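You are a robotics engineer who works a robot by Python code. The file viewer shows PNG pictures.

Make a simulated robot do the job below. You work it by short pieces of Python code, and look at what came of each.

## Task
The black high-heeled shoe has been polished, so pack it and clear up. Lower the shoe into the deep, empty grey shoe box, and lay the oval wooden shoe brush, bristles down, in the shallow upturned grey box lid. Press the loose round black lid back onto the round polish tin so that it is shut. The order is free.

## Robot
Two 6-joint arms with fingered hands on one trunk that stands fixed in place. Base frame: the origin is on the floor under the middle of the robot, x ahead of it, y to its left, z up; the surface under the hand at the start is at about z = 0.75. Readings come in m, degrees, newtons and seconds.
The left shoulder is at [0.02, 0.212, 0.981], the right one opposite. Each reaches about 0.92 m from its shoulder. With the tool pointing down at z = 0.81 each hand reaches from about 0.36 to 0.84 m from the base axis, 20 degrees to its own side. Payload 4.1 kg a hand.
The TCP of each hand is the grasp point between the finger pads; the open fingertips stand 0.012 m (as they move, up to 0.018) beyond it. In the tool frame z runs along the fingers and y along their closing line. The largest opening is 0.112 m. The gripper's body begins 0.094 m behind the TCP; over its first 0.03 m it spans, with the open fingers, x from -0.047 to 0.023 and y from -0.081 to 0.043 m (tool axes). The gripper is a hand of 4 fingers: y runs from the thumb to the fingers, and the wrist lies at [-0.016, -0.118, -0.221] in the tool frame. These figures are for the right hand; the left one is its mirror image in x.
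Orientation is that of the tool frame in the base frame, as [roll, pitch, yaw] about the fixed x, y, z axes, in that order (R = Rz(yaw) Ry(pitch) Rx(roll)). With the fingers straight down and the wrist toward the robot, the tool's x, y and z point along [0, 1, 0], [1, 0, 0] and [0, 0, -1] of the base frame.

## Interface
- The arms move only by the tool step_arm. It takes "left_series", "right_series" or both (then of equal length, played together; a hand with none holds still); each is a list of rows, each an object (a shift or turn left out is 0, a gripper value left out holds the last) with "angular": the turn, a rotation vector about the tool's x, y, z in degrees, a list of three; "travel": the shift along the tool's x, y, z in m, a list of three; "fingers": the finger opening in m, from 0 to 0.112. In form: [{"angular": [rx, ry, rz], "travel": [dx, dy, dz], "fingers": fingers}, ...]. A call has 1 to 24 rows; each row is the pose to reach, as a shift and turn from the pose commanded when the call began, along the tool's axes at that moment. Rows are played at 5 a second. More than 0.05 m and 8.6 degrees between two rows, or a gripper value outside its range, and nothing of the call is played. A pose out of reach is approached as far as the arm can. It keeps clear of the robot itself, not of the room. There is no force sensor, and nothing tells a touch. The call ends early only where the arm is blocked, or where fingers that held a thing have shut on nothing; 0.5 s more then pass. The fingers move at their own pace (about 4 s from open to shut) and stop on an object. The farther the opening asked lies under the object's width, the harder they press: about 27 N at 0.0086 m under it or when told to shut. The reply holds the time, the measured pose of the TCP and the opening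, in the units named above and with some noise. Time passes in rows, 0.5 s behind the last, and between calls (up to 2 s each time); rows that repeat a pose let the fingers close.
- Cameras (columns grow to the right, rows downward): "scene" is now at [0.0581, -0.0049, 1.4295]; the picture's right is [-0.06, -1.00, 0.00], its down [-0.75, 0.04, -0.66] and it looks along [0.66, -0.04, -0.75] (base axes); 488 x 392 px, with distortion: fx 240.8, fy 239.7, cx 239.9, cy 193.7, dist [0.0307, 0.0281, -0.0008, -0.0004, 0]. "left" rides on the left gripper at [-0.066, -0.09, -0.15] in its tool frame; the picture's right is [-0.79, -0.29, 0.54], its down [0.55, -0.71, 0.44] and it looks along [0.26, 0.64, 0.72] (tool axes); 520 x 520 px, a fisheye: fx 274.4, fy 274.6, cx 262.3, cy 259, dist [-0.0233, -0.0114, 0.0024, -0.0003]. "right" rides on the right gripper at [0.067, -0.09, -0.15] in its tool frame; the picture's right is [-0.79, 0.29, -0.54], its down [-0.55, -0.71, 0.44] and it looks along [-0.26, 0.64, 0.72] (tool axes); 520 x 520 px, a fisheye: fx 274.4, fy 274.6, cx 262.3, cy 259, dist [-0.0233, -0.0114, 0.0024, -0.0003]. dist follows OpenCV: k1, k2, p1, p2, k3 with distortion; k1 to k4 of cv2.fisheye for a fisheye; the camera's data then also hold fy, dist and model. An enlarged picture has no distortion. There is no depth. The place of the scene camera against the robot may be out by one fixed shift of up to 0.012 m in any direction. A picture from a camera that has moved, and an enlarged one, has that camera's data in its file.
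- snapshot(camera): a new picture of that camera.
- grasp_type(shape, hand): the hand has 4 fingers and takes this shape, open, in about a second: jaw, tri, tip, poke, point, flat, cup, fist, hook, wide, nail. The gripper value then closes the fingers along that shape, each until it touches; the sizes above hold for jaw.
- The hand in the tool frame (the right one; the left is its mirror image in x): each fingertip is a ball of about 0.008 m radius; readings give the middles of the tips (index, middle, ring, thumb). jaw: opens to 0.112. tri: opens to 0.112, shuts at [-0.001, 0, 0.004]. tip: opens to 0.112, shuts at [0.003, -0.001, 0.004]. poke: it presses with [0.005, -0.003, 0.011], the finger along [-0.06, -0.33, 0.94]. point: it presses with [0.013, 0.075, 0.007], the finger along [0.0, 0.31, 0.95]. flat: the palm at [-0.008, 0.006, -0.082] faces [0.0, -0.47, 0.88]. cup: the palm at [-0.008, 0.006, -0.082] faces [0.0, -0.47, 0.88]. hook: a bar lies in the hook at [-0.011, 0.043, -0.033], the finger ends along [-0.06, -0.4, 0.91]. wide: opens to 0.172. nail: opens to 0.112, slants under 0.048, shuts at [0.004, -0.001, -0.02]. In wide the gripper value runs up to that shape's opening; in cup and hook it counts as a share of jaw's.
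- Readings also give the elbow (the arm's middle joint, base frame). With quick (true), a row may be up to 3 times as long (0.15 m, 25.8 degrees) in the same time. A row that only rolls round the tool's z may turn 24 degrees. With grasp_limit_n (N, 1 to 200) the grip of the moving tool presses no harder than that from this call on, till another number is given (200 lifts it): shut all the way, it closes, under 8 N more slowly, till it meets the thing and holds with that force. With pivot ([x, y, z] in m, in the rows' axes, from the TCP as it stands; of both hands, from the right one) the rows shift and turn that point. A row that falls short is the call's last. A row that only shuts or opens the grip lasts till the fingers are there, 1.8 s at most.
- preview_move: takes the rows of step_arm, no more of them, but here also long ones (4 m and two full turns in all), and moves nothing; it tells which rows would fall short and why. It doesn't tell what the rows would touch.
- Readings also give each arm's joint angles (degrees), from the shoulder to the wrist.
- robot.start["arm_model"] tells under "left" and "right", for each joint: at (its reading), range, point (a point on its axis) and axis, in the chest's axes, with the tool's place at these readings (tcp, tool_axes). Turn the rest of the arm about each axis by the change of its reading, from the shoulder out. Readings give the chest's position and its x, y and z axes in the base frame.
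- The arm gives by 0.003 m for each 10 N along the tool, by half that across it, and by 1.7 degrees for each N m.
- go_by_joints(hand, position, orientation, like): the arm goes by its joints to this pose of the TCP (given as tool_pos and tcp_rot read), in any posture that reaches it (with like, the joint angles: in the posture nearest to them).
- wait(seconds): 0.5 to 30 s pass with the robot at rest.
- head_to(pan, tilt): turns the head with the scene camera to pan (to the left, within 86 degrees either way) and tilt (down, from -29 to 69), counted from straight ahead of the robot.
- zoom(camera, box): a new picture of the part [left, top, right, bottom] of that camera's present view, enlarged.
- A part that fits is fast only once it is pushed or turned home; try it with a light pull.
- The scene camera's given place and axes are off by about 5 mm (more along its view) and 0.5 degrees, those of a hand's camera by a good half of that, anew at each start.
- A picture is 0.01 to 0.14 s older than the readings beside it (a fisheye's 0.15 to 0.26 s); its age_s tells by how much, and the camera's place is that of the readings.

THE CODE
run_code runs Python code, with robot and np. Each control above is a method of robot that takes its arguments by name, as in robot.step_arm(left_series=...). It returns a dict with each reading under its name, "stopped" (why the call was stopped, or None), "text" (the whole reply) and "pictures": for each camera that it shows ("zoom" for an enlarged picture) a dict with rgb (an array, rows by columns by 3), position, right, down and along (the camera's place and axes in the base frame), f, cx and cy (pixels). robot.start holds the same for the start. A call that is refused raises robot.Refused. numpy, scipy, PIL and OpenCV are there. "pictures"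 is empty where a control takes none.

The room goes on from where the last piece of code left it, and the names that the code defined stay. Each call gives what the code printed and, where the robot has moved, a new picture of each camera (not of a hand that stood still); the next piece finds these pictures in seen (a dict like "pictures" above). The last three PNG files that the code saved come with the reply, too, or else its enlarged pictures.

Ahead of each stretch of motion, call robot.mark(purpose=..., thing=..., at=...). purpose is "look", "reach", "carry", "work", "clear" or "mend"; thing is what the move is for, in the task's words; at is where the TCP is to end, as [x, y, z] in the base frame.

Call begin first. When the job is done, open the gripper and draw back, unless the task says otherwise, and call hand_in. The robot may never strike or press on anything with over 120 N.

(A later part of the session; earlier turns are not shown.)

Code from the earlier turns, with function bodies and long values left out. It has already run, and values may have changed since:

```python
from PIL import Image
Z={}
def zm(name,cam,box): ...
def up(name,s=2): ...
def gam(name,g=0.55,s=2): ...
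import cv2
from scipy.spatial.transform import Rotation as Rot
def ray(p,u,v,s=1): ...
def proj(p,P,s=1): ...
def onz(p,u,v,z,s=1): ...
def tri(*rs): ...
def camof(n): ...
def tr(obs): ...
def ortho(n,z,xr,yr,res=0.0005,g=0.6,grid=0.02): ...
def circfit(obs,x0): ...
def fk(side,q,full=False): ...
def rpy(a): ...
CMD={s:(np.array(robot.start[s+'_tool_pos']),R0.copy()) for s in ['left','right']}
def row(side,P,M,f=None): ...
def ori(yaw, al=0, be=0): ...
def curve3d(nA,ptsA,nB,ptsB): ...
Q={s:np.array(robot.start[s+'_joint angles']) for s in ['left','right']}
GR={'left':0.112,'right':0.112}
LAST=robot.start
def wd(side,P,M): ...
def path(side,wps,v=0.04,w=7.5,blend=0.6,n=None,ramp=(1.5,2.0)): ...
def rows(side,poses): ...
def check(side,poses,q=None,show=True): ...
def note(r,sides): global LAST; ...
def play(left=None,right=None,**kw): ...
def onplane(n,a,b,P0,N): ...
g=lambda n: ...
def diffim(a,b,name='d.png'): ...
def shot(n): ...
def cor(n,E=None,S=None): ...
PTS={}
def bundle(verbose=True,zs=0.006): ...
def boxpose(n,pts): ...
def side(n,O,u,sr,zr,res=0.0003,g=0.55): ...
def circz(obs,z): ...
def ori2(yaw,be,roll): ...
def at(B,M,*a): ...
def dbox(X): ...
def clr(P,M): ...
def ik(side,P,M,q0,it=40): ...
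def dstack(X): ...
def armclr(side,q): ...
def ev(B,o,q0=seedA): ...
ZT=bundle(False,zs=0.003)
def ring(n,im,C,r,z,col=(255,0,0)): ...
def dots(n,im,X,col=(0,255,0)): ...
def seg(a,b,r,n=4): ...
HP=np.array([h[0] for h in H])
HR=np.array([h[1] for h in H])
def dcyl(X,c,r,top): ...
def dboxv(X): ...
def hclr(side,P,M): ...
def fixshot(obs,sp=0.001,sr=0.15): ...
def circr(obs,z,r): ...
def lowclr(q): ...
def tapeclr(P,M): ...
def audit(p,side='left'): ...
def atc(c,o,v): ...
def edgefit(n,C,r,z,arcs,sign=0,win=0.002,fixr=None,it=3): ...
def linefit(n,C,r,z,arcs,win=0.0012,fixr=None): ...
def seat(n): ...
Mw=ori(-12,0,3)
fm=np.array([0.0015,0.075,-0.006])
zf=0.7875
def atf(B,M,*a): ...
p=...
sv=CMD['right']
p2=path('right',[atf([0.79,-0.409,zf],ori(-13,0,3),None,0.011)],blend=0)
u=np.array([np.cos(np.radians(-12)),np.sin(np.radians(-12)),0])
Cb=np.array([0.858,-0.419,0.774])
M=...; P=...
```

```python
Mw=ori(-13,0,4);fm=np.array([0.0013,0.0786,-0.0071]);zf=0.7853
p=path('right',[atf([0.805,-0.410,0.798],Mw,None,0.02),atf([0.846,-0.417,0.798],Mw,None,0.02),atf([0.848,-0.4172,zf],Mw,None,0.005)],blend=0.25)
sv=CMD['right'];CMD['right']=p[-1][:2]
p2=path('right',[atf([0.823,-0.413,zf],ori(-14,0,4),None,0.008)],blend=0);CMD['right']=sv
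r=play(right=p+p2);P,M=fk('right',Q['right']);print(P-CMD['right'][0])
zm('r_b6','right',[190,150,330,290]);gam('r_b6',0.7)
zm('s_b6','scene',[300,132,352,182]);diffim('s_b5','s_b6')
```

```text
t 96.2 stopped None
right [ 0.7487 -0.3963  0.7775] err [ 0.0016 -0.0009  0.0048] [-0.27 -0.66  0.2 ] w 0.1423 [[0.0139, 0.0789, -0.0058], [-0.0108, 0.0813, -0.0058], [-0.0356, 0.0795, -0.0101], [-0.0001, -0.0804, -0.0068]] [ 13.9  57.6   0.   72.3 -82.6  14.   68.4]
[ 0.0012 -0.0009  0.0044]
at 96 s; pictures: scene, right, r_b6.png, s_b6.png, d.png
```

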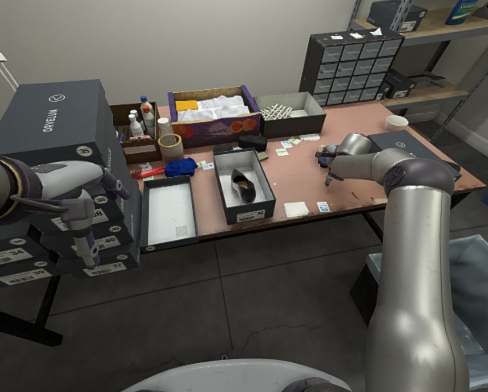

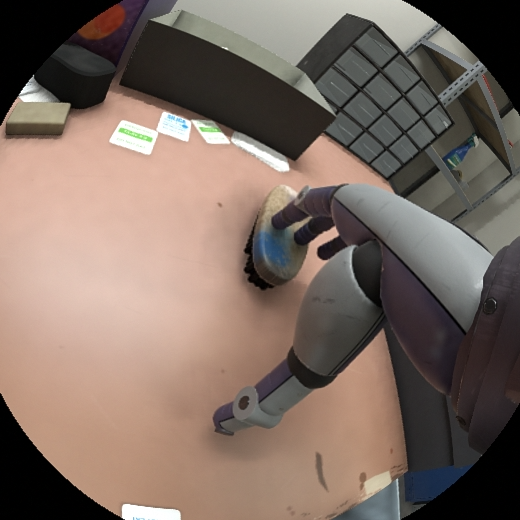

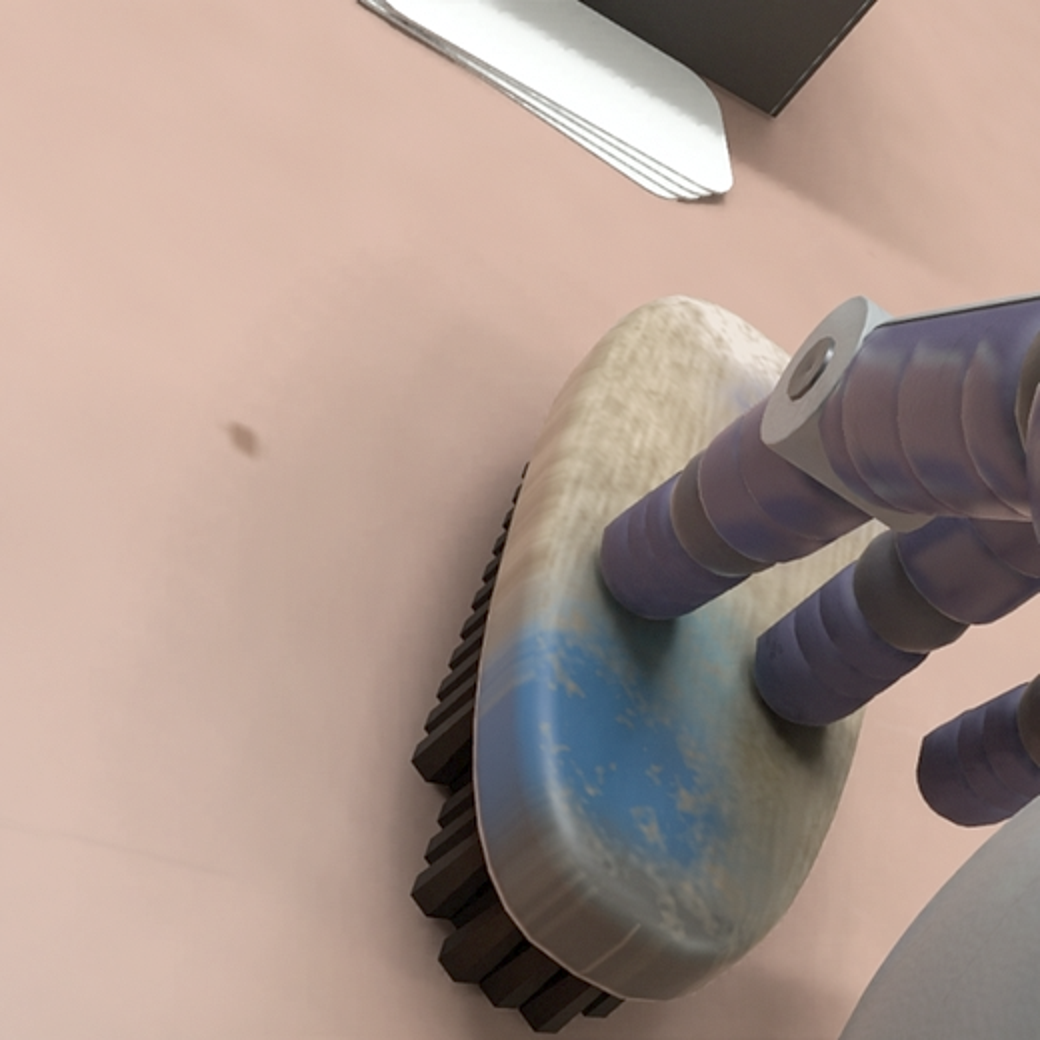

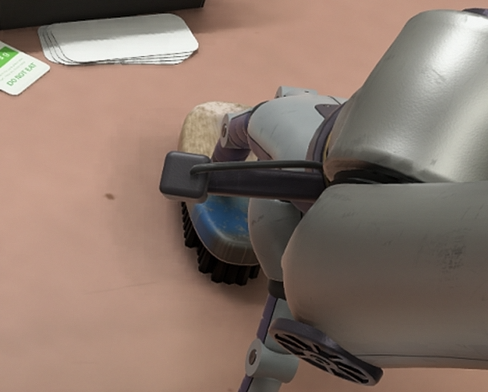

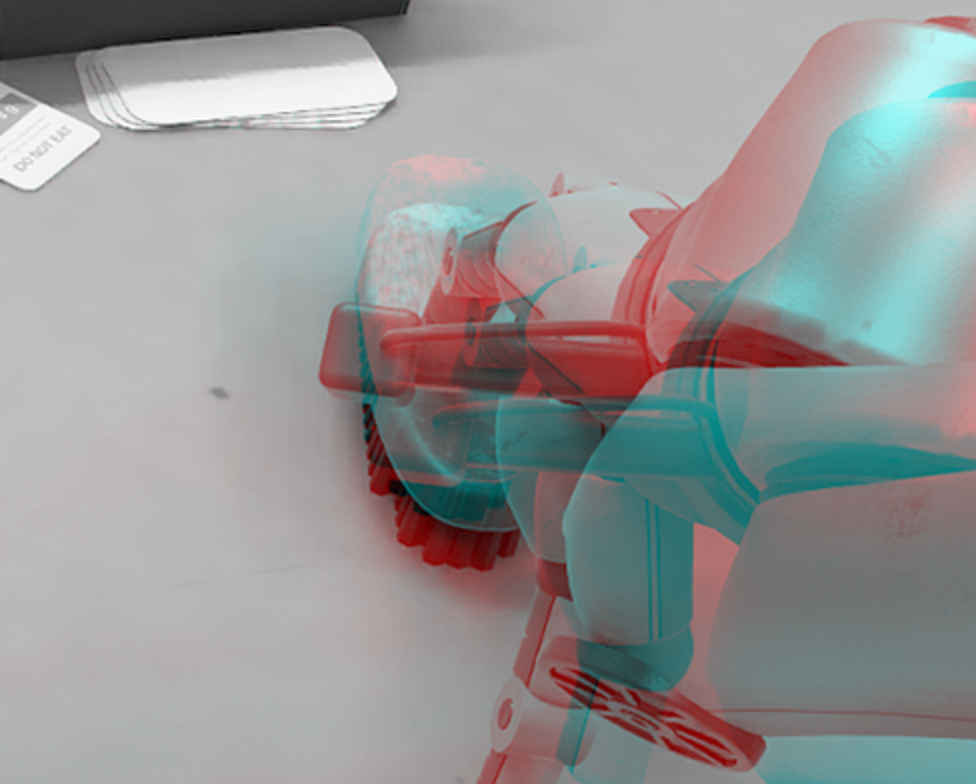

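```python
zf=0.786
p=path('right',[atf([0.667,-0.405,zf],ori(-22,0,4),None,0.017)],blend=0)
sv=CMD['right'];CMD['right']=p[-1][:2]
Mx=ori(68,-11)
p2=path('right',[(p[-1][0]+[0.002,0,0.03],ori(-22,0,3),None,0.022),([0.672,-0.407,0.835],Mx)],w=8.2,blend=0.4);CMD['right']=sv
print(len(p),len(p2));check('right',p+p2)
if len(p+p2)<=24: r=play(right=p+p2)
else:
    r=play(right=p);robot.mark(purpose='reach',thing='oval wooden shoe brush',at=[0.68,-0.409,0.779]);r=play(right=p2)
robot.mark(purpose='reach',thing='oval wooden shoe brush',at=[0.68,-0.409,0.779])
r=robot.grasp_type(shape='tri',hand='right');note(r,['right']);GR['right']=0.112
```

```text
11 15
[ 0.741 -0.395  0.773] f 0.143 wd 0.611 [ 14.  57.   0.  74. -86.  14.  72.] 0.0000 elbow [ 0.34 -0.35  1.11]
[ 0.726 -0.393  0.773] f 0.143 wd 0.596 [  16.   54.    0.   80. -101.   14.   87.] 0.0000 elbow [ 0.33 -0.36  1.13]
[ 0.71  -0.391  0.773] f 0.143 wd 0.579 [  17.   52.    0.   85. -113.   14.   99.] 0.0000 elbow [ 0.32 -0.37  1.14]
[ 0.693 -0.389  0.773] f 0.143 wd 0.562 [  18.   50.    0.   90. -122.   15.  109.] 0.0000 elbow [ 0.31 -0.38  1.15]
[ 0.677 -0.387  0.773] f 0.143 wd 0.546 [  19.   48.    0.   94. -129.   16.  116.] 0.0000 elbow [ 0.3  -0.38  1.16]
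[ 0.66  -0.385  0.773] f 0.143 wd 0.529 [  20.   46.    0.   98. -135.   18.  122.] 0.0000 elbow [ 0.3  -0.38  1.17]
[ 0.644 -0.383  0.773] f 0.143 wd 0.513 [  20.   44.    0.  101. -139.   20.  127.] 0.0000 elbow [ 0.29 -0.39  1.17]
[ 0.627 -0.381  0.773] f 0.143 wd 0.496 [  21.   42.    0.  105. -143.   21.  131.] 0.0000 elbow [ 0.28 -0.39  1.18]
[ 0.611 -0.379  0.773] f 0.143 wd 0.480 [  21.   41.    0.  109. -146.   23.  134.] 0.0000 elbow [ 0.27 -0.39  1.19]
[ 0.598 -0.378  0.773] f 0.143 wd 0.467 [  22.   40.    0.  112. -147.   25.  137.] 0.0000 elbow [ 0.27 -0.39  1.19]
[ 0.594 -0.377  0.773] f 0.143 wd 0.463 [  22.   39.    0.  113. -148.   26.  137.] 0.0000 elbow [ 0.27 -0.4   1.2 ]
[ 0.595 -0.377  0.78 ] f 0.143 wd 0.465 [  21.   39.    0.  113. -146.   25.  136.] 0.0000 elbow [ 0.26 -0.39  1.2 ]
[ 0.596 -0.377  0.798] f 0.143 wd 0.469 [  20.   37.    0.  112. -141.   23.  131.] 0.0000 elbow [ 0.26 -0.39  1.21]
[ 0.601 -0.379  0.805] f 0.143 wd 0.476 [  21.   36.    0.  110. -144.   18.  128.] 0.0000 elbow [ 0.25 -0.39  1.21]
[ 0.608 -0.382  0.808] f 0.143 wd 0.484 [  23.   37.    0.  106. -154.   11.  130.] 0.0000 elbow [ 0.25 -0.4   1.21]
[ 0.614 -0.384  0.811] f 0.143 wd 0.495 [  26.   38.    0.   96. -185.   -0.  152.] 0.0042 elbow [ 0.25 -0.41  1.2 ]
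[ 0.621 -0.387  0.814] f 0.143 wd 0.508 [  26.   38.    0.   97. -168.   -0.  129.] 0.0223 elbow [ 0.25 -0.41  1.2 ]
[ 0.627 -0.389  0.816] f 0.143 wd 0.523 [  26.   38.    0.   97. -158.   -2.  116.] 0.0462 elbow [ 0.25 -0.41  1.19]
[ 0.633 -0.392  0.819] f 0.143 wd 0.540 [  24.   39.    0.   98. -113.  -11.   61.] 0.0000 elbow [ 0.26 -0.4   1.19]
[ 0.64  -0.394  0.822] f 0.143 wd 0.557 [  27.   41.    0.   89. -133.  -20.   74.] 0.0000 elbow [ 0.26 -0.42  1.18]
[ 0.646 -0.397  0.824] f 0.143 wd 0.576 [  28.   44.    0.   81. -142.  -29.   76.] 0.0000 elbow [ 0.27 -0.42  1.16]
[ 0.653 -0.399  0.827] f 0.143 wd 0.596 [  29.   47.    0.   73. -148.  -38.   76.] 0.0000 elbow [ 0.28 -0.42  1.15]
[ 0.659 -0.402  0.83 ] f 0.143 wd 0.617 [  29.   50.    0.   63. -152.  -47.   74.] 0.0000 elbow [ 0.29 -0.42  1.13]
[ 0.666 -0.404  0.832] f 0.143 wd 0.637 [  29.   55.    0.   51. -155.  -58.   72.] 0.0000 elbow [ 0.31 -0.42  1.1 ]
[ 0.67  -0.406  0.834] f 0.143 wd 0.653 [  29.   60.    0.   38. -158.  -68.   71.] 0.0000 elbow [ 0.32 -0.42  1.07]
[ 0.672 -0.407  0.835] f 0.143 wd 0.658 [  29.   63.    0.   32. -158.  -72.   71.] 0.0000 elbow [ 0.33 -0.42  1.05]
t 98.9 stopped None
right [ 0.5927 -0.3768  0.7737] err [-0.0016  0.0002  0.0003] [-0.  -0.   0.2] w 0.1431 [[0.0146, 0.0786, -0.0065], [-0.0107, 0.079, -0.0065], [-0.0356, 0.0795, -0.0101], [-0.0001, -0.0804, -0.0068]] [  22.1   39.1    0.   112.9 -148.8   25.4  137.8]
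right hand would fall short: row 6, 7, 8, 9, 10 (row 6: joint 4 at its end (1 is at the shoulder); short by 0.006 m and 8.0 degrees; another posture of the arm reaches the last pose)
right fingertips at the last pose, as now bent (base frame): [[0.685, -0.329, 0.838], [0.708, -0.337, 0.843], [0.73, -0.346, 0.852], [0.639, -0.481, 0.842]]
Traceback (most recent call last):
  File "code79", line 10, in <module>
    r=play(right=p);robot.mark(purpose='reach',thing='oval wooden shoe brush',at=[0.68,-0.409,0.779]);r=play(right=p2)
                                                                                                        ~~~~^^^^^^^^^^
  File "code12", line 64, in play
    if 'fall short' in pv['text']: print(pv['text']); raise RuntimeError('not played')
                                                      ^^^^^^^^^^^^^^^^^^^^^^^^^^^^^^^^
RuntimeError: not played
at 99 s; pictures: scene, right
```

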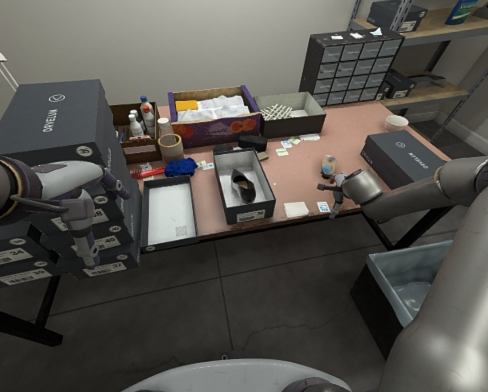

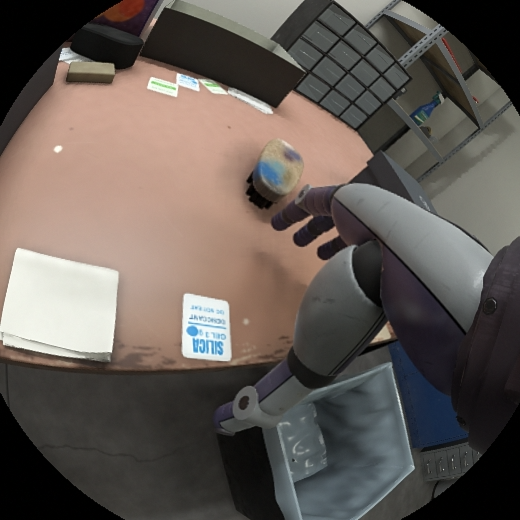

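```python
zm('r_b7','right',[220,120,330,230]);gam('r_b7',0.7)
zm('s_b7','scene',[305,144,352,190]);gam('s_b7',0.7)
Image.fromarray(np.hstack([ortho(n,0.779,(0.68,0.86),(-0.47,-0.35),0.0003,grid=0.01) for n in ['r_b7','s_b7']]+[ortho('s_brush2',0.779,(0.68,0.86),(-0.49,-0.37),0.0003,grid=0.01)])).save('o2.png')
```

```text
at 99 s; pictures: r_b7.png, s_b7.png, o2.png
```

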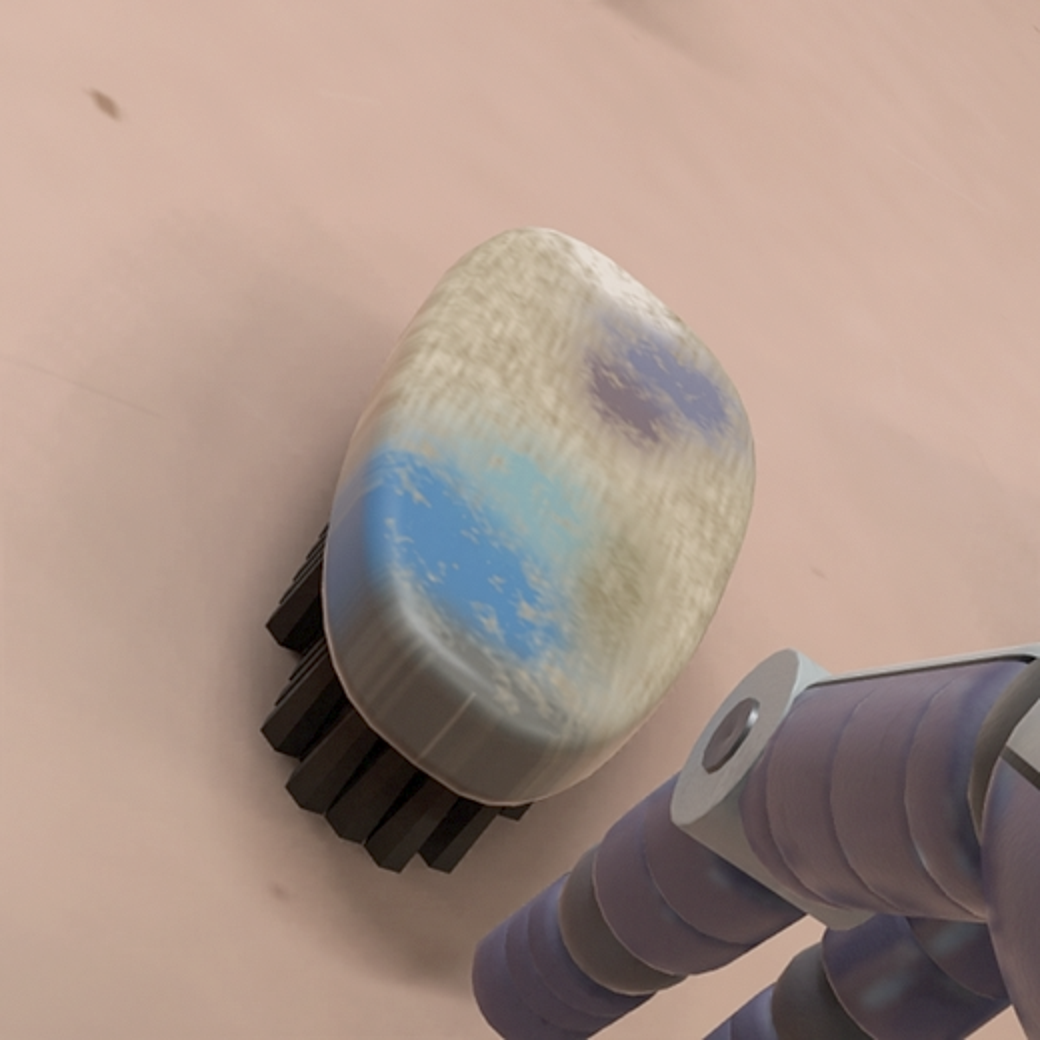

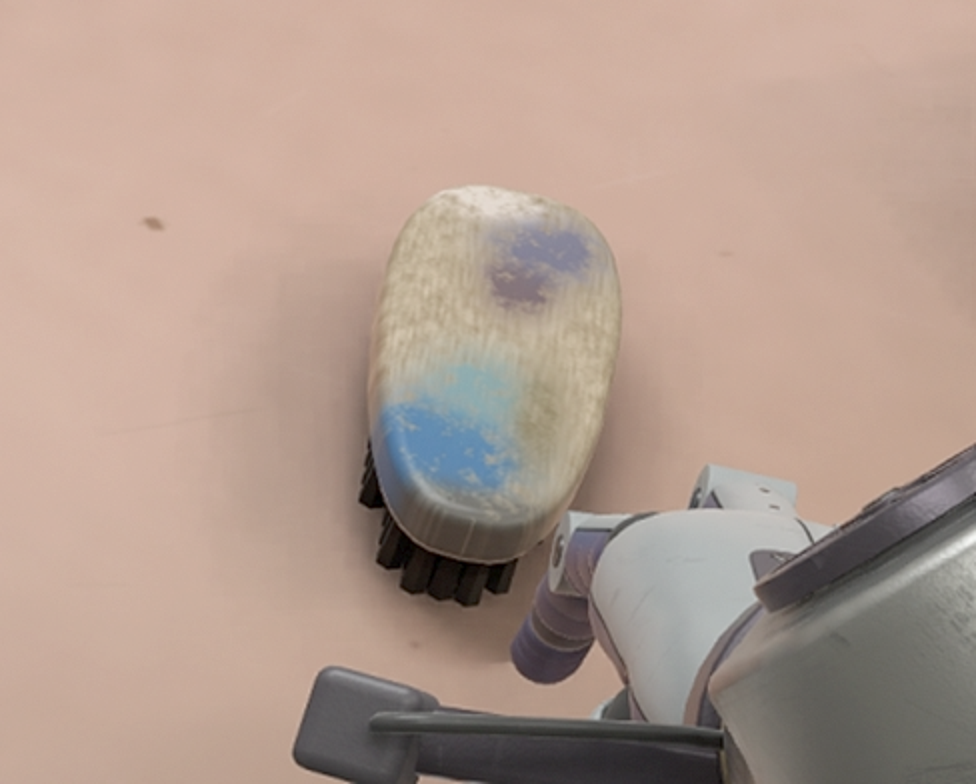

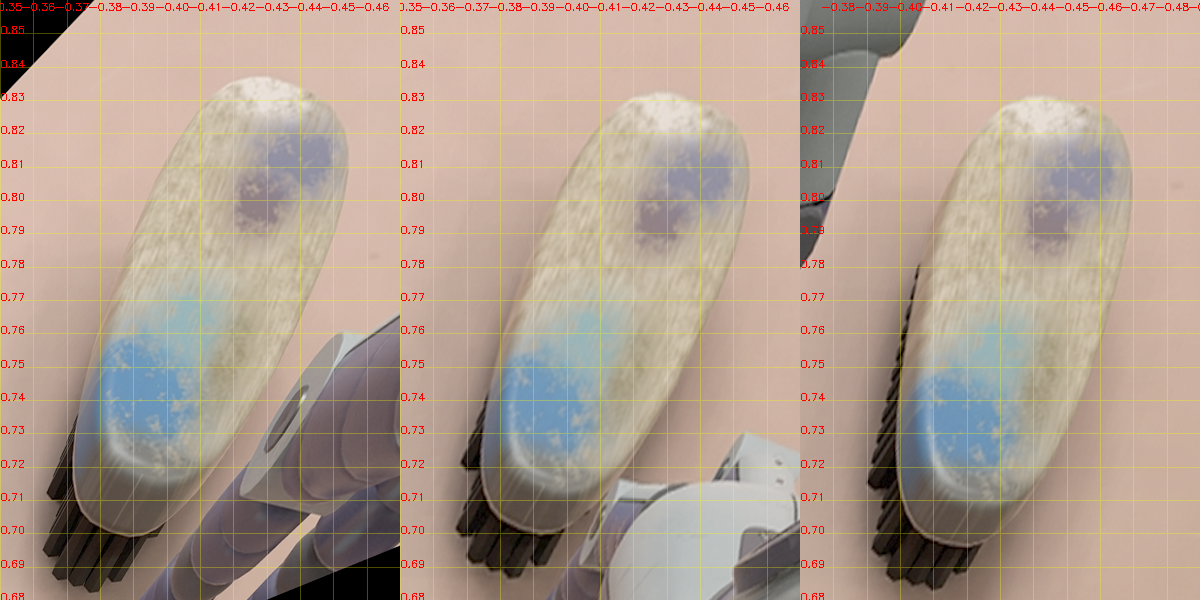

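```python
Mbr=ori(-20.5,0,1);Pbr=np.array([0.7705,-0.416,0.772])
P0,M0=CMD['right']
p=path('right',[(P0+[0.006,-0.001,0.042],M0,None,0.025),(Pbr+[-0.002,0,0.045],ori(-20.5,0,2),None,0.035),(Pbr,Mbr,None,0.012)],blend=0.45)
p=[(P,M,0.156) for P,M,f in p];q=check('right',p)
if q[3]>37:
    robot.mark(purpose='reach',thing='oval wooden shoe brush',at=Pbr.tolist())
    r=play(right=p)
    zm('r_b8','right',[170,180,350,450]);gam('r_b8',0.7)
    zm('l_b8','left',[408,60,478,120]);gam('l_b8',0.7)
    zm('s_b8','scene',[305,144,352,190]);gam('s_b8',0.7)
```

```text
[ 0.595 -0.377  0.781] f 0.156 wd 0.464 [  21.   39.    0.  113. -146.   25.  136.] 0.0000 elbow [ 0.26 -0.39  1.2 ]
[ 0.599 -0.378  0.802] f 0.156 wd 0.469 [  20.   37.    0.  112. -141.   24.  131.] 0.0000 elbow [ 0.26 -0.39  1.21]
[ 0.615 -0.381  0.814] f 0.156 wd 0.487 [  19.   37.    0.  109. -133.   22.  124.] 0.0000 elbow [ 0.26 -0.38  1.21]
[ 0.645 -0.388  0.816] f 0.156 wd 0.519 [  17.   40.    0.  102. -122.   20.  114.] 0.0000 elbow [ 0.27 -0.38  1.2 ]
[ 0.676 -0.395  0.816] f 0.156 wd 0.552 [  15.   44.    0.   94. -108.   19.  100.] 0.0000 elbow [ 0.29 -0.37  1.18]
[ 0.708 -0.402  0.816] f 0.156 wd 0.586 [ 13.  49.   0.  84. -88.  19.  80.] 0.0000 elbow [ 0.32 -0.35  1.16]
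[ 0.739 -0.409  0.817] f 0.156 wd 0.620 [ 11.  55.   0.  69. -65.  23.  57.] 0.0000 elbow [ 0.34 -0.33  1.13]
[ 0.763 -0.415  0.814] f 0.156 wd 0.646 [ 10.  62.   0.  52. -48.  30.  39.] 0.0000 elbow [ 0.36 -0.31  1.1 ]
[ 0.769 -0.416  0.805] f 0.156 wd 0.652 [ 10.  65.   0.  47. -45.  32.  35.] 0.0000 elbow [ 0.37 -0.31  1.08]
[ 0.77  -0.416  0.794] f 0.156 wd 0.653 [ 10.  66.   0.  46. -45.  31.  35.] 0.0000 elbow [ 0.37 -0.31  1.07]
[ 0.77  -0.416  0.783] f 0.156 wd 0.654 [ 10.  67.   0.  45. -45.  31.  35.] 0.0000 elbow [ 0.37 -0.31  1.06]
[ 0.77  -0.416  0.775] f 0.156 wd 0.655 [ 10.  68.   0.  44. -45.  31.  35.] 0.0000 elbow [ 0.37 -0.31  1.06]
[ 0.77  -0.416  0.772] f 0.156 wd 0.655 [ 11.  68.   0.  44. -45.  31.  35.] 0.0000 elbow [ 0.37 -0.31  1.06]
t 101.8 stopped None
right [ 0.7685 -0.4159  0.772 ] err [-0.002   0.0001  0.    ] [-0.09  0.03  0.4 ] w 0.1548 [[0.0136, 0.0844, -0.0117], [-0.0107, 0.0857, -0.0108], [-0.036, 0.0848, -0.0149], [-0.0006, -0.0873, -0.0125]] [ 10.6  67.5   0.   46.1 -45.4  29.9  35.6]
at 102 s; pictures: scene, right, r_b8.png, l_b8.png, s_b8.png
```

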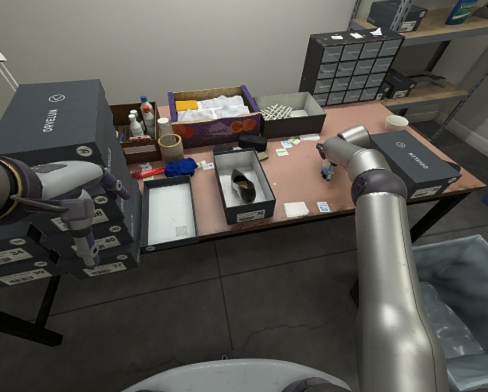

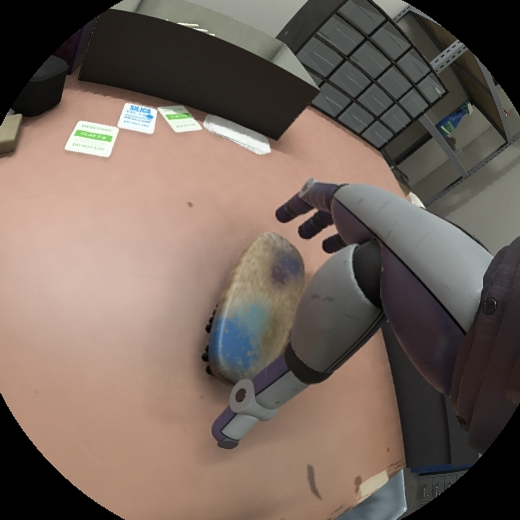

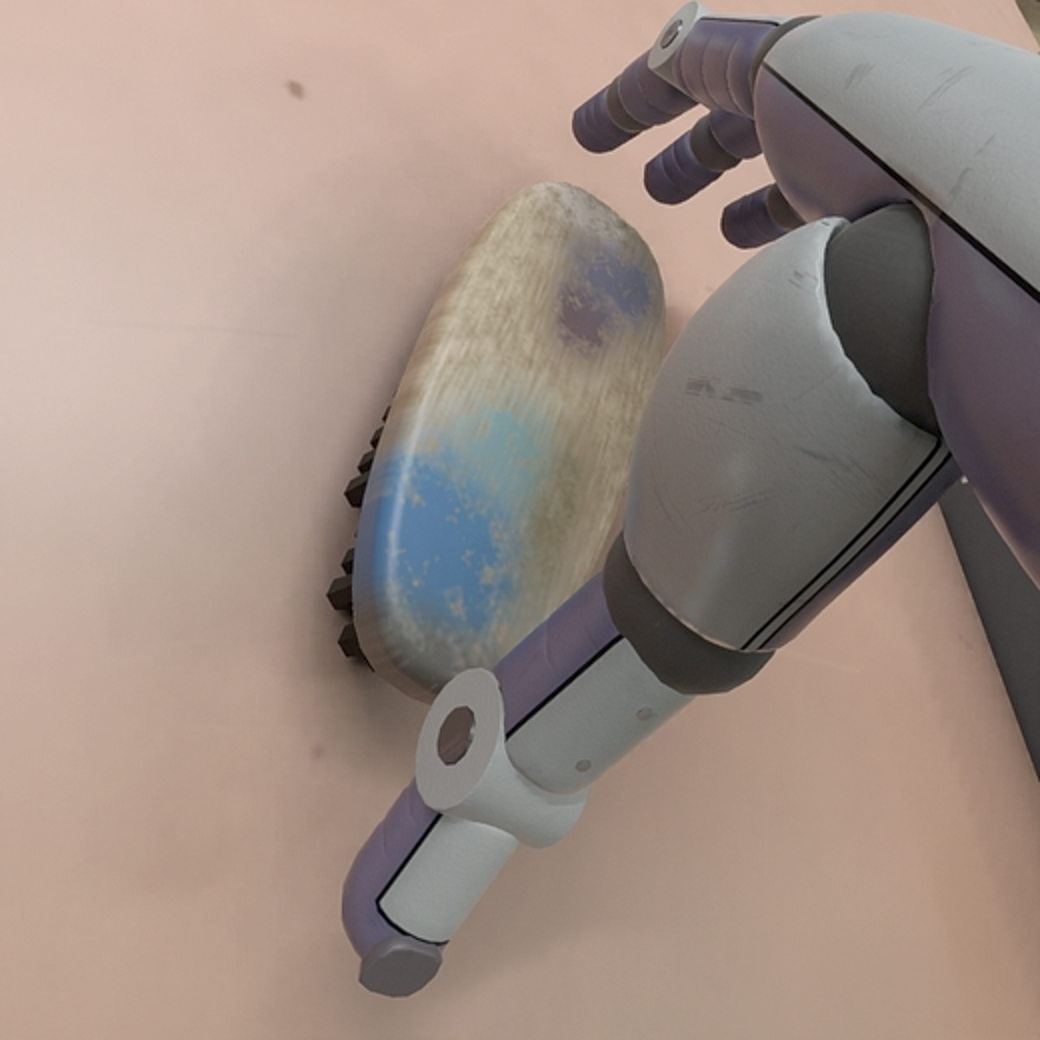

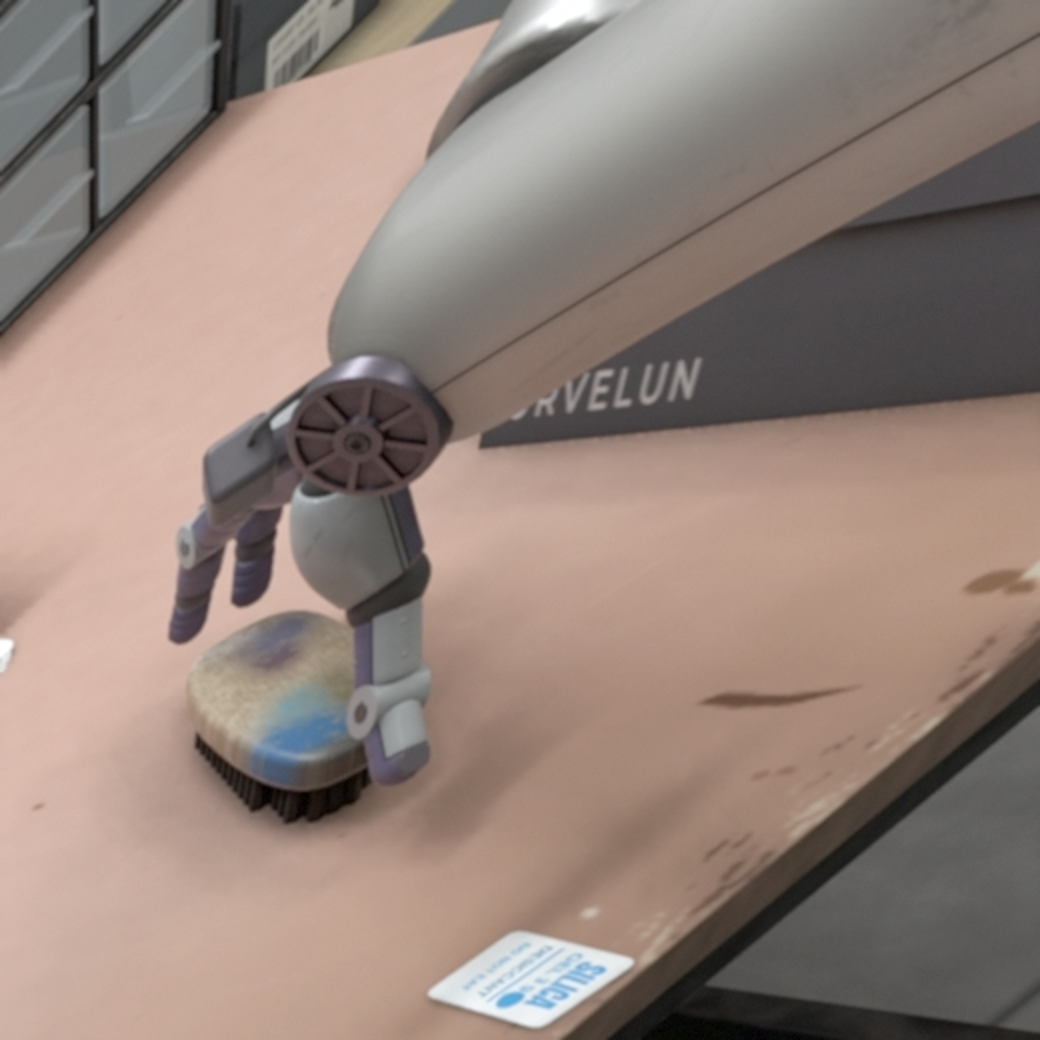

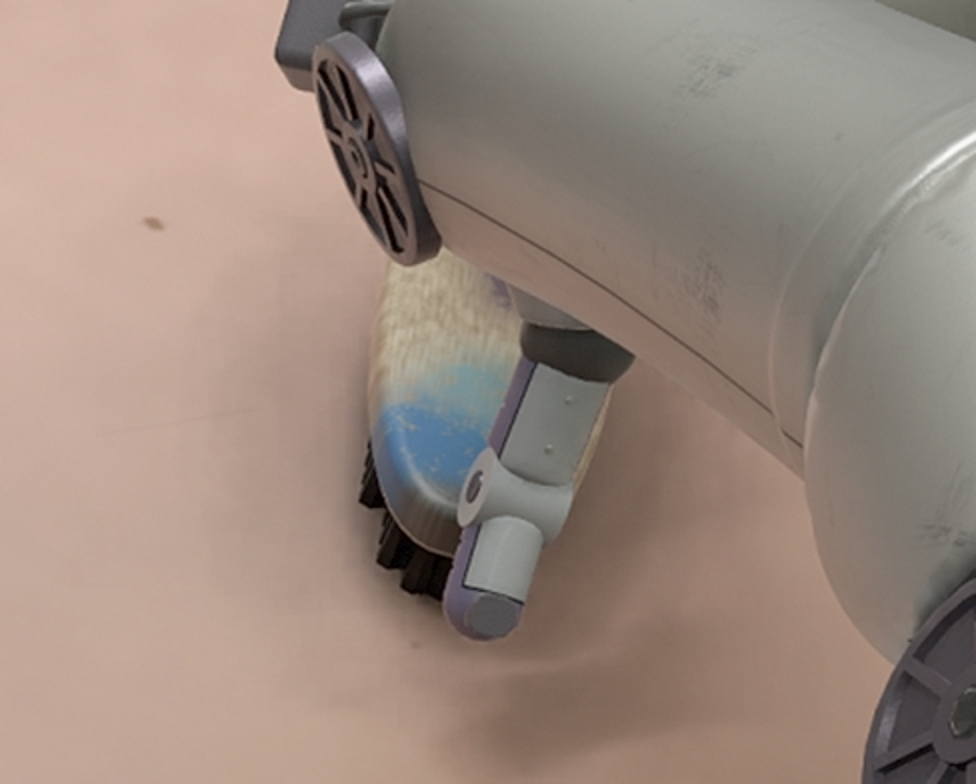

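```python
fixshot([('r_b8',295,89,PTS['T_spot2']),('r_b8',319,749,PTS['T_spot3'])])
fixshot([('l_b8',38,806,PTS['T_spot2'])])
Cb=np.array([0.771,-0.416,0]);Rb=Rot.from_euler('z',-20.5,degrees=True).as_matrix()
for lab,o in [('thumb',[('s_b8',484,600),('l_b8',396,755),('r_b8',395,925)]),('index',[('l_b8',185,625),('r_b8',600,125)]),('middle',[('l_b8',250,588),('r_b8',672,177)])]:
    X,e=tr(o);print(lab,Rb.T@(X-Cb),e)
P,M=fk('right',Q['right']);print((P+np.array(LAST['right_fingertips'])@M.T-Cb)@Rb)
ims=[]
for n in ['r_b8','s_b7']:
    im=ortho(n,0.778,(0.68,0.86),(-0.47,-0.35),0.0003,grid=0.01)
    for a,b in [(0.0625,0),(-0.0625,0),(0,0.027),(0,-0.027),(0,0),(0.045,0.0215),(0.045,-0.0215),(-0.045,0.0215),(-0.045,-0.0215)]:
        X=Cb+Rb@[a,b,0];cv2.circle(im,(int((-0.35-X[1])/0.0003),int((0.86-X[0])/0.0003)),3,(255,0,0),-1)
    ims.append(im)
Image.fromarray(np.hstack(ims)).save('o2.png')
```

```text
shot [ 0.0016  0.0007 -0.0009] [-0.0472  0.1207  0.0121] 3.098486594917706
shot [-0.0001 -0.0003 -0.0001] [ 0.0948  0.001  -0.0656] 0.5154489474718981
thumb [-0.0943 -0.0003  0.7869] [0.0014, 0.0016, 0.0005]
index [0.0884 0.0104 0.779 ] [0.0003, 0.0003]
middle [ 0.0936 -0.0176  0.776 ] [0.0003, 0.0003]
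[[ 0.0815  0.0142  0.7855]
 [ 0.083  -0.0101  0.7846]
 [ 0.0822 -0.0354  0.7887]
 [-0.0901 -0.0011  0.7833]]
at 102 s; pictures: o2.png
```

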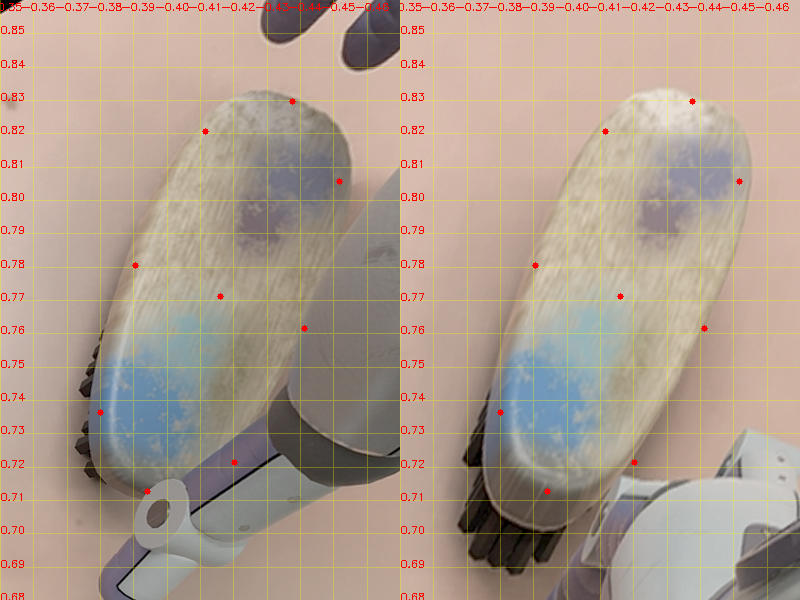

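```python
r=play(right=[(Pbr,Mbr,0.0)],grasp_limit_n=10)
zm('r_b9','right',[170,180,350,450]);gam('r_b9',0.7)
zm('l_b9','left',[408,60,478,120]);gam('l_b9',0.7)
```

```text
t 104.5 stopped None
right [ 0.7695 -0.4161  0.7719] err [-0.001  -0.0001 -0.0001] [-0.09  0.03  0.4 ] w 0.1303 [[0.0123, 0.0637, 0.0026], [-0.0109, 0.0602, 0.0038], [-0.0341, 0.058, -0.0002], [0.001, -0.0785, -0.0055]] [ 10.6  67.5   0.   46.1 -45.5  29.9  35.7]
at 105 s; pictures: scene, right, r_b9.png, l_b9.png
```

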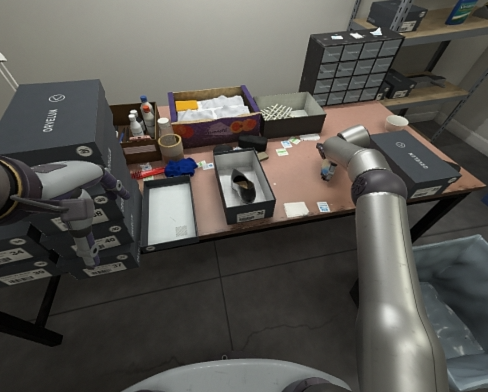

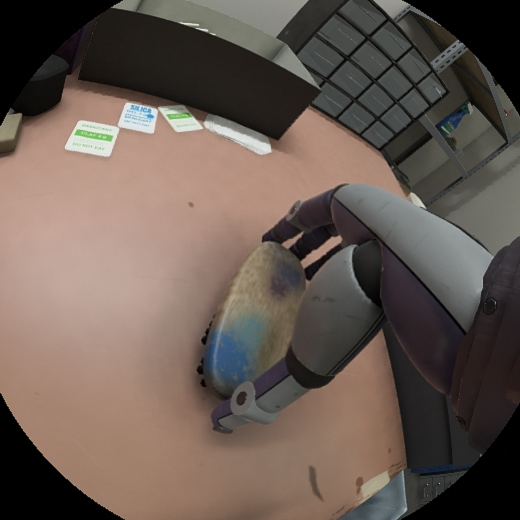

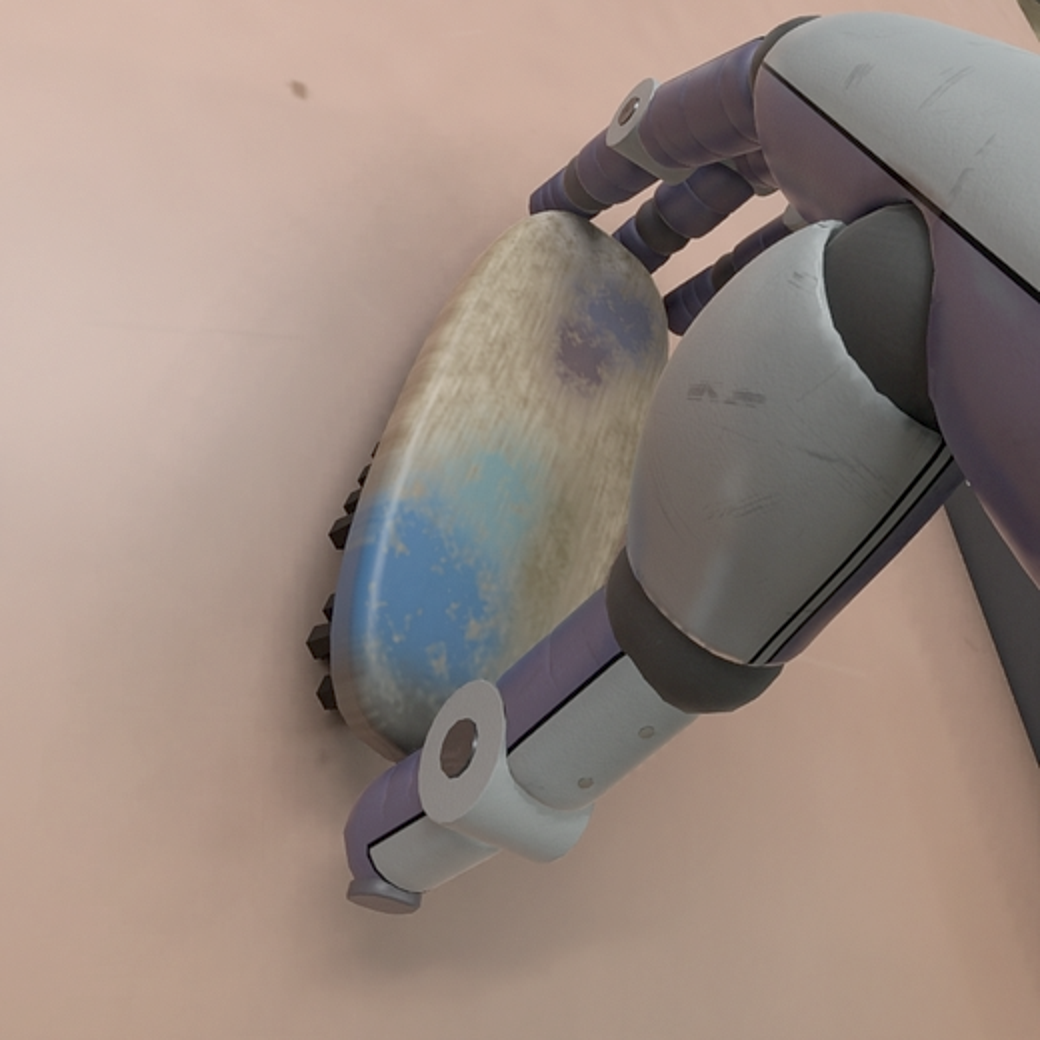

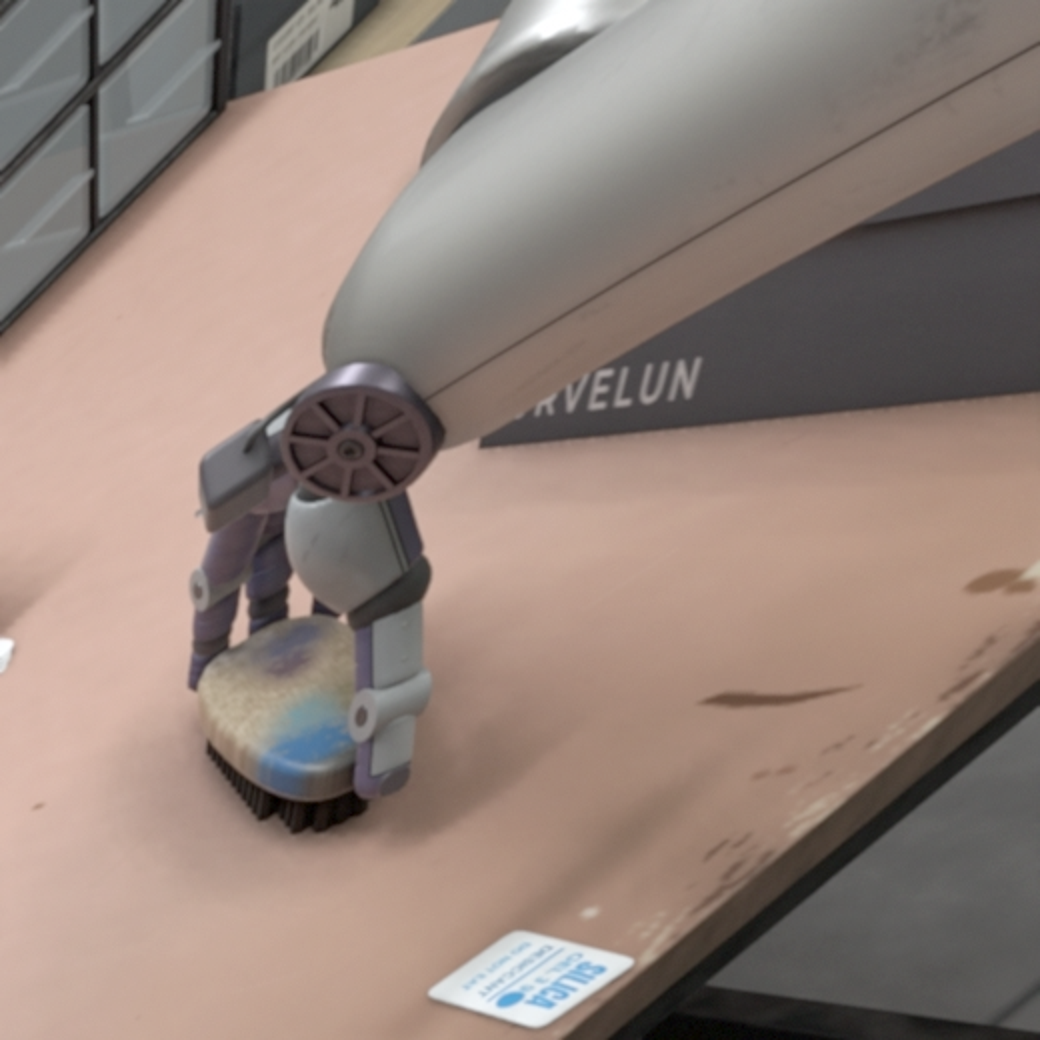

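```python
Me=ori(24,0,1);Pe=np.array([0.600,0.183,0.7738])
robot.mark(purpose='carry',thing='oval wooden shoe brush',at=Pe.tolist())
r=play(right=path('right',[(Pbr+[-0.008,0.004,0.045],Mbr,None,0.014)]),grasp_limit_n=13)
zm('r_b10','right',[170,180,350,450]);diffim('r_b9','r_b10')
pc=path('right',[([0.735,-0.34,0.91],ori(-18,0,1),None,0.035),([0.70,-0.06,0.925],ori(2,0,1),None,0.044),([0.615,0.165,0.895],ori(23,0,1),None,0.044),(Pe+[0,0,0.06],Me,None,0.03)],blend=0.7)
q=Q['right'].copy();print(len(pc))
for P,M,f in pc+[(Pe,Me,0)]:
    q,e=ik('right',P,M,q);X=P+HP@M.T
    print(P.round(3),'arm %.3f hand %.3f'%(armclr('right',q),min(dstack(x)-rr for x,rr in zip(X,HR))),'sv %.3f e %.4f'%(ik.sv,e),q.round())
print(robot.preview_move(right_series=rows('right',pc))['text'])
```

```text
t 106.4 stopped stopped in row 6 (right hand): the held thing left the tool; the commanded pose is now the measured one
right [ 0.7593 -0.4108  0.815 ] err [-0.0032  0.0012 -0.002 ] [-0.09  0.03  0.4 ] w 0.1124 [[0.0114, 0.0529, 0.0054], [-0.0111, 0.041, 0.0042], [-0.0333, 0.048, 0.0], [-0.0001, -0.0753, -0.0059]] [  9.1  61.5   0.   51.5 -45.8  31.3  36.7]
time_s: 106.4
left_tool_pos: [0.2924, 0.1891, 1.0974]
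left_tcp_rot: [-179.9, -0.1, 89.9]
left_gripper_width: 0.107
left_shape: tri
left_fingertips: [[-0.012, 0.0625, 0.0045], [0.0112, 0.0634, 0.0049], [0.0267, -0.0209, -0.044], [-0.0008, -0.0641, 0.0024]]
left_joint angles: [-51.3, -20.6, 0.0, 135.6, -46.3, 62.4, 65.9]
left_elbow: [-0.0423, 0.4072, 1.2938]
right_tool_pos: [0.7593, -0.4108, 0.815]
right_tcp_rot: [179.0, 0.1, 69.9]
right_gripper_width: 0.1124
right_shape: wide
right_fingertips: [[0.0114, 0.0529, 0.0054], [-0.0111, 0.041, 0.0042], [-0.0333, 0.048, 0.0], [-0.0001, -0.0753, -0.0059]]
right_joint angles: [9.1, 61.5, 0.0, 51.5, -45.8, 31.3, 36.7]
right_elbow: [0.3593, -0.3161, 1.1]
right joints allow a turn about the tool's z of: [30.0, 0.0]
chest position: [0.0007, -0.0012, 0.9799]
chest axes: [[1.0, 0.0, 0.0], [0.0, 1.0, 0.0], [0.0, 0.0, 1.0]]
head pan, tilt: [-3.2, 48.9]
stopped in row 6 (right hand): the held thing left the tool; the commanded pose is now the measured one
20
[ 0.76  -0.405  0.826] arm 0.496 hand 0.572 sv 0.027 e 0.0000 [  8.  61.   0.  52. -46.  32.  38.]
[ 0.753 -0.387  0.849] arm 0.497 hand 0.554 sv 0.030 e 0.0000 [  6.  57.   0.  58. -49.  32.  41.]
[ 0.745 -0.367  0.875] arm 0.497 hand 0.532 sv 0.033 e 0.0000 [  4.  53.   0.  62. -50.  33.  44.]
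[ 0.738 -0.343  0.898] arm 0.482 hand 0.508 sv 0.035 e 0.0000 [  2.  50.   0.  66. -51.  34.  46.]
[ 0.732 -0.31   0.91 ] arm 0.454 hand 0.476 sv 0.037 e 0.0000 [ -1.  48.   0.  70. -53.  33.  49.]
[ 0.726 -0.27   0.914] arm 0.422 hand 0.439 sv 0.037 e 0.0000 [ -4.  47.   0.  74. -56.  32.  52.]
[ 0.721 -0.228  0.916] arm 0.389 hand 0.400 sv 0.037 e 0.0000 [ -7.  47.   0.  77. -58.  32.  55.]
[ 0.716 -0.186  0.918] arm 0.355 hand 0.361 sv 0.037 e 0.0000 [-11.  47.   0.  79. -59.  32.  57.]
[ 0.71  -0.144  0.92 ] arm 0.322 hand 0.323 sv 0.038 e 0.0000 [-14.  47.   0.  79. -59.  32.  57.]
[ 0.705 -0.102  0.923] arm 0.288 hand 0.285 sv 0.038 e 0.0000 [-18.  49.   0.  79. -59.  32.  58.]
[ 0.697 -0.06   0.923] arm 0.254 hand 0.247 sv 0.038 e 0.0000 [-21.  50.   0.  79. -58.  32.  58.]
[ 0.685 -0.021  0.92 ] arm 0.224 hand 0.211 sv 0.037 e 0.0000 [-24.  51.   0.  80. -59.  31.  59.]
[0.67  0.018 0.915] arm 0.193 hand 0.175 sv 0.036 e 0.0000 [-27.  52.   0.  81. -60.  30.  60.]
[0.656 0.058 0.909] arm 0.162 hand 0.139 sv 0.035 e 0.0000 [-30.  53.   0.  82. -60.  29.  60.]
[0.641 0.097 0.904] arm 0.131 hand 0.103 sv 0.034 e 0.0000 [-33.  55.   0.  81. -60.  28.  60.]
[0.626 0.135 0.897] arm 0.101 hand 0.070 sv 0.033 e 0.0000 [-36.  57.   0.  80. -58.  28.  59.]
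[0.614 0.162 0.884] arm 0.082 hand 0.045 sv 0.031 e 0.0000 [-37.  59.   0.  80. -60.  26.  60.]
[0.607 0.175 0.861] arm 0.079 hand 0.037 sv 0.028 e 0.0000 [-37.  61.   0.  82. -67.  24.  67.]
[0.602 0.181 0.84 ] arm 0.081 hand 0.030 sv 0.026 e 0.0000 [-37.  62.   0.  84. -74.  22.  75.]
[0.6   0.183 0.834] arm 0.080 hand 0.028 sv 0.026 e 0.0000 [-37.  63.   0.  85. -77.  22.  77.]
[0.6   0.183 0.774] arm 0.087 hand 0.030 sv 0.028 e 0.0000 [-33.  68.   0.  86. -98.  20.  96.]
every row is in reach
right fingertips at the last pose, as now bent (base frame): [[0.629, 0.21, 0.829], [0.626, 0.185, 0.829], [0.641, 0.169, 0.834], [0.525, 0.152, 0.836]]
at 107 s; pictures: scene, right, r_b10.png, d.png
```

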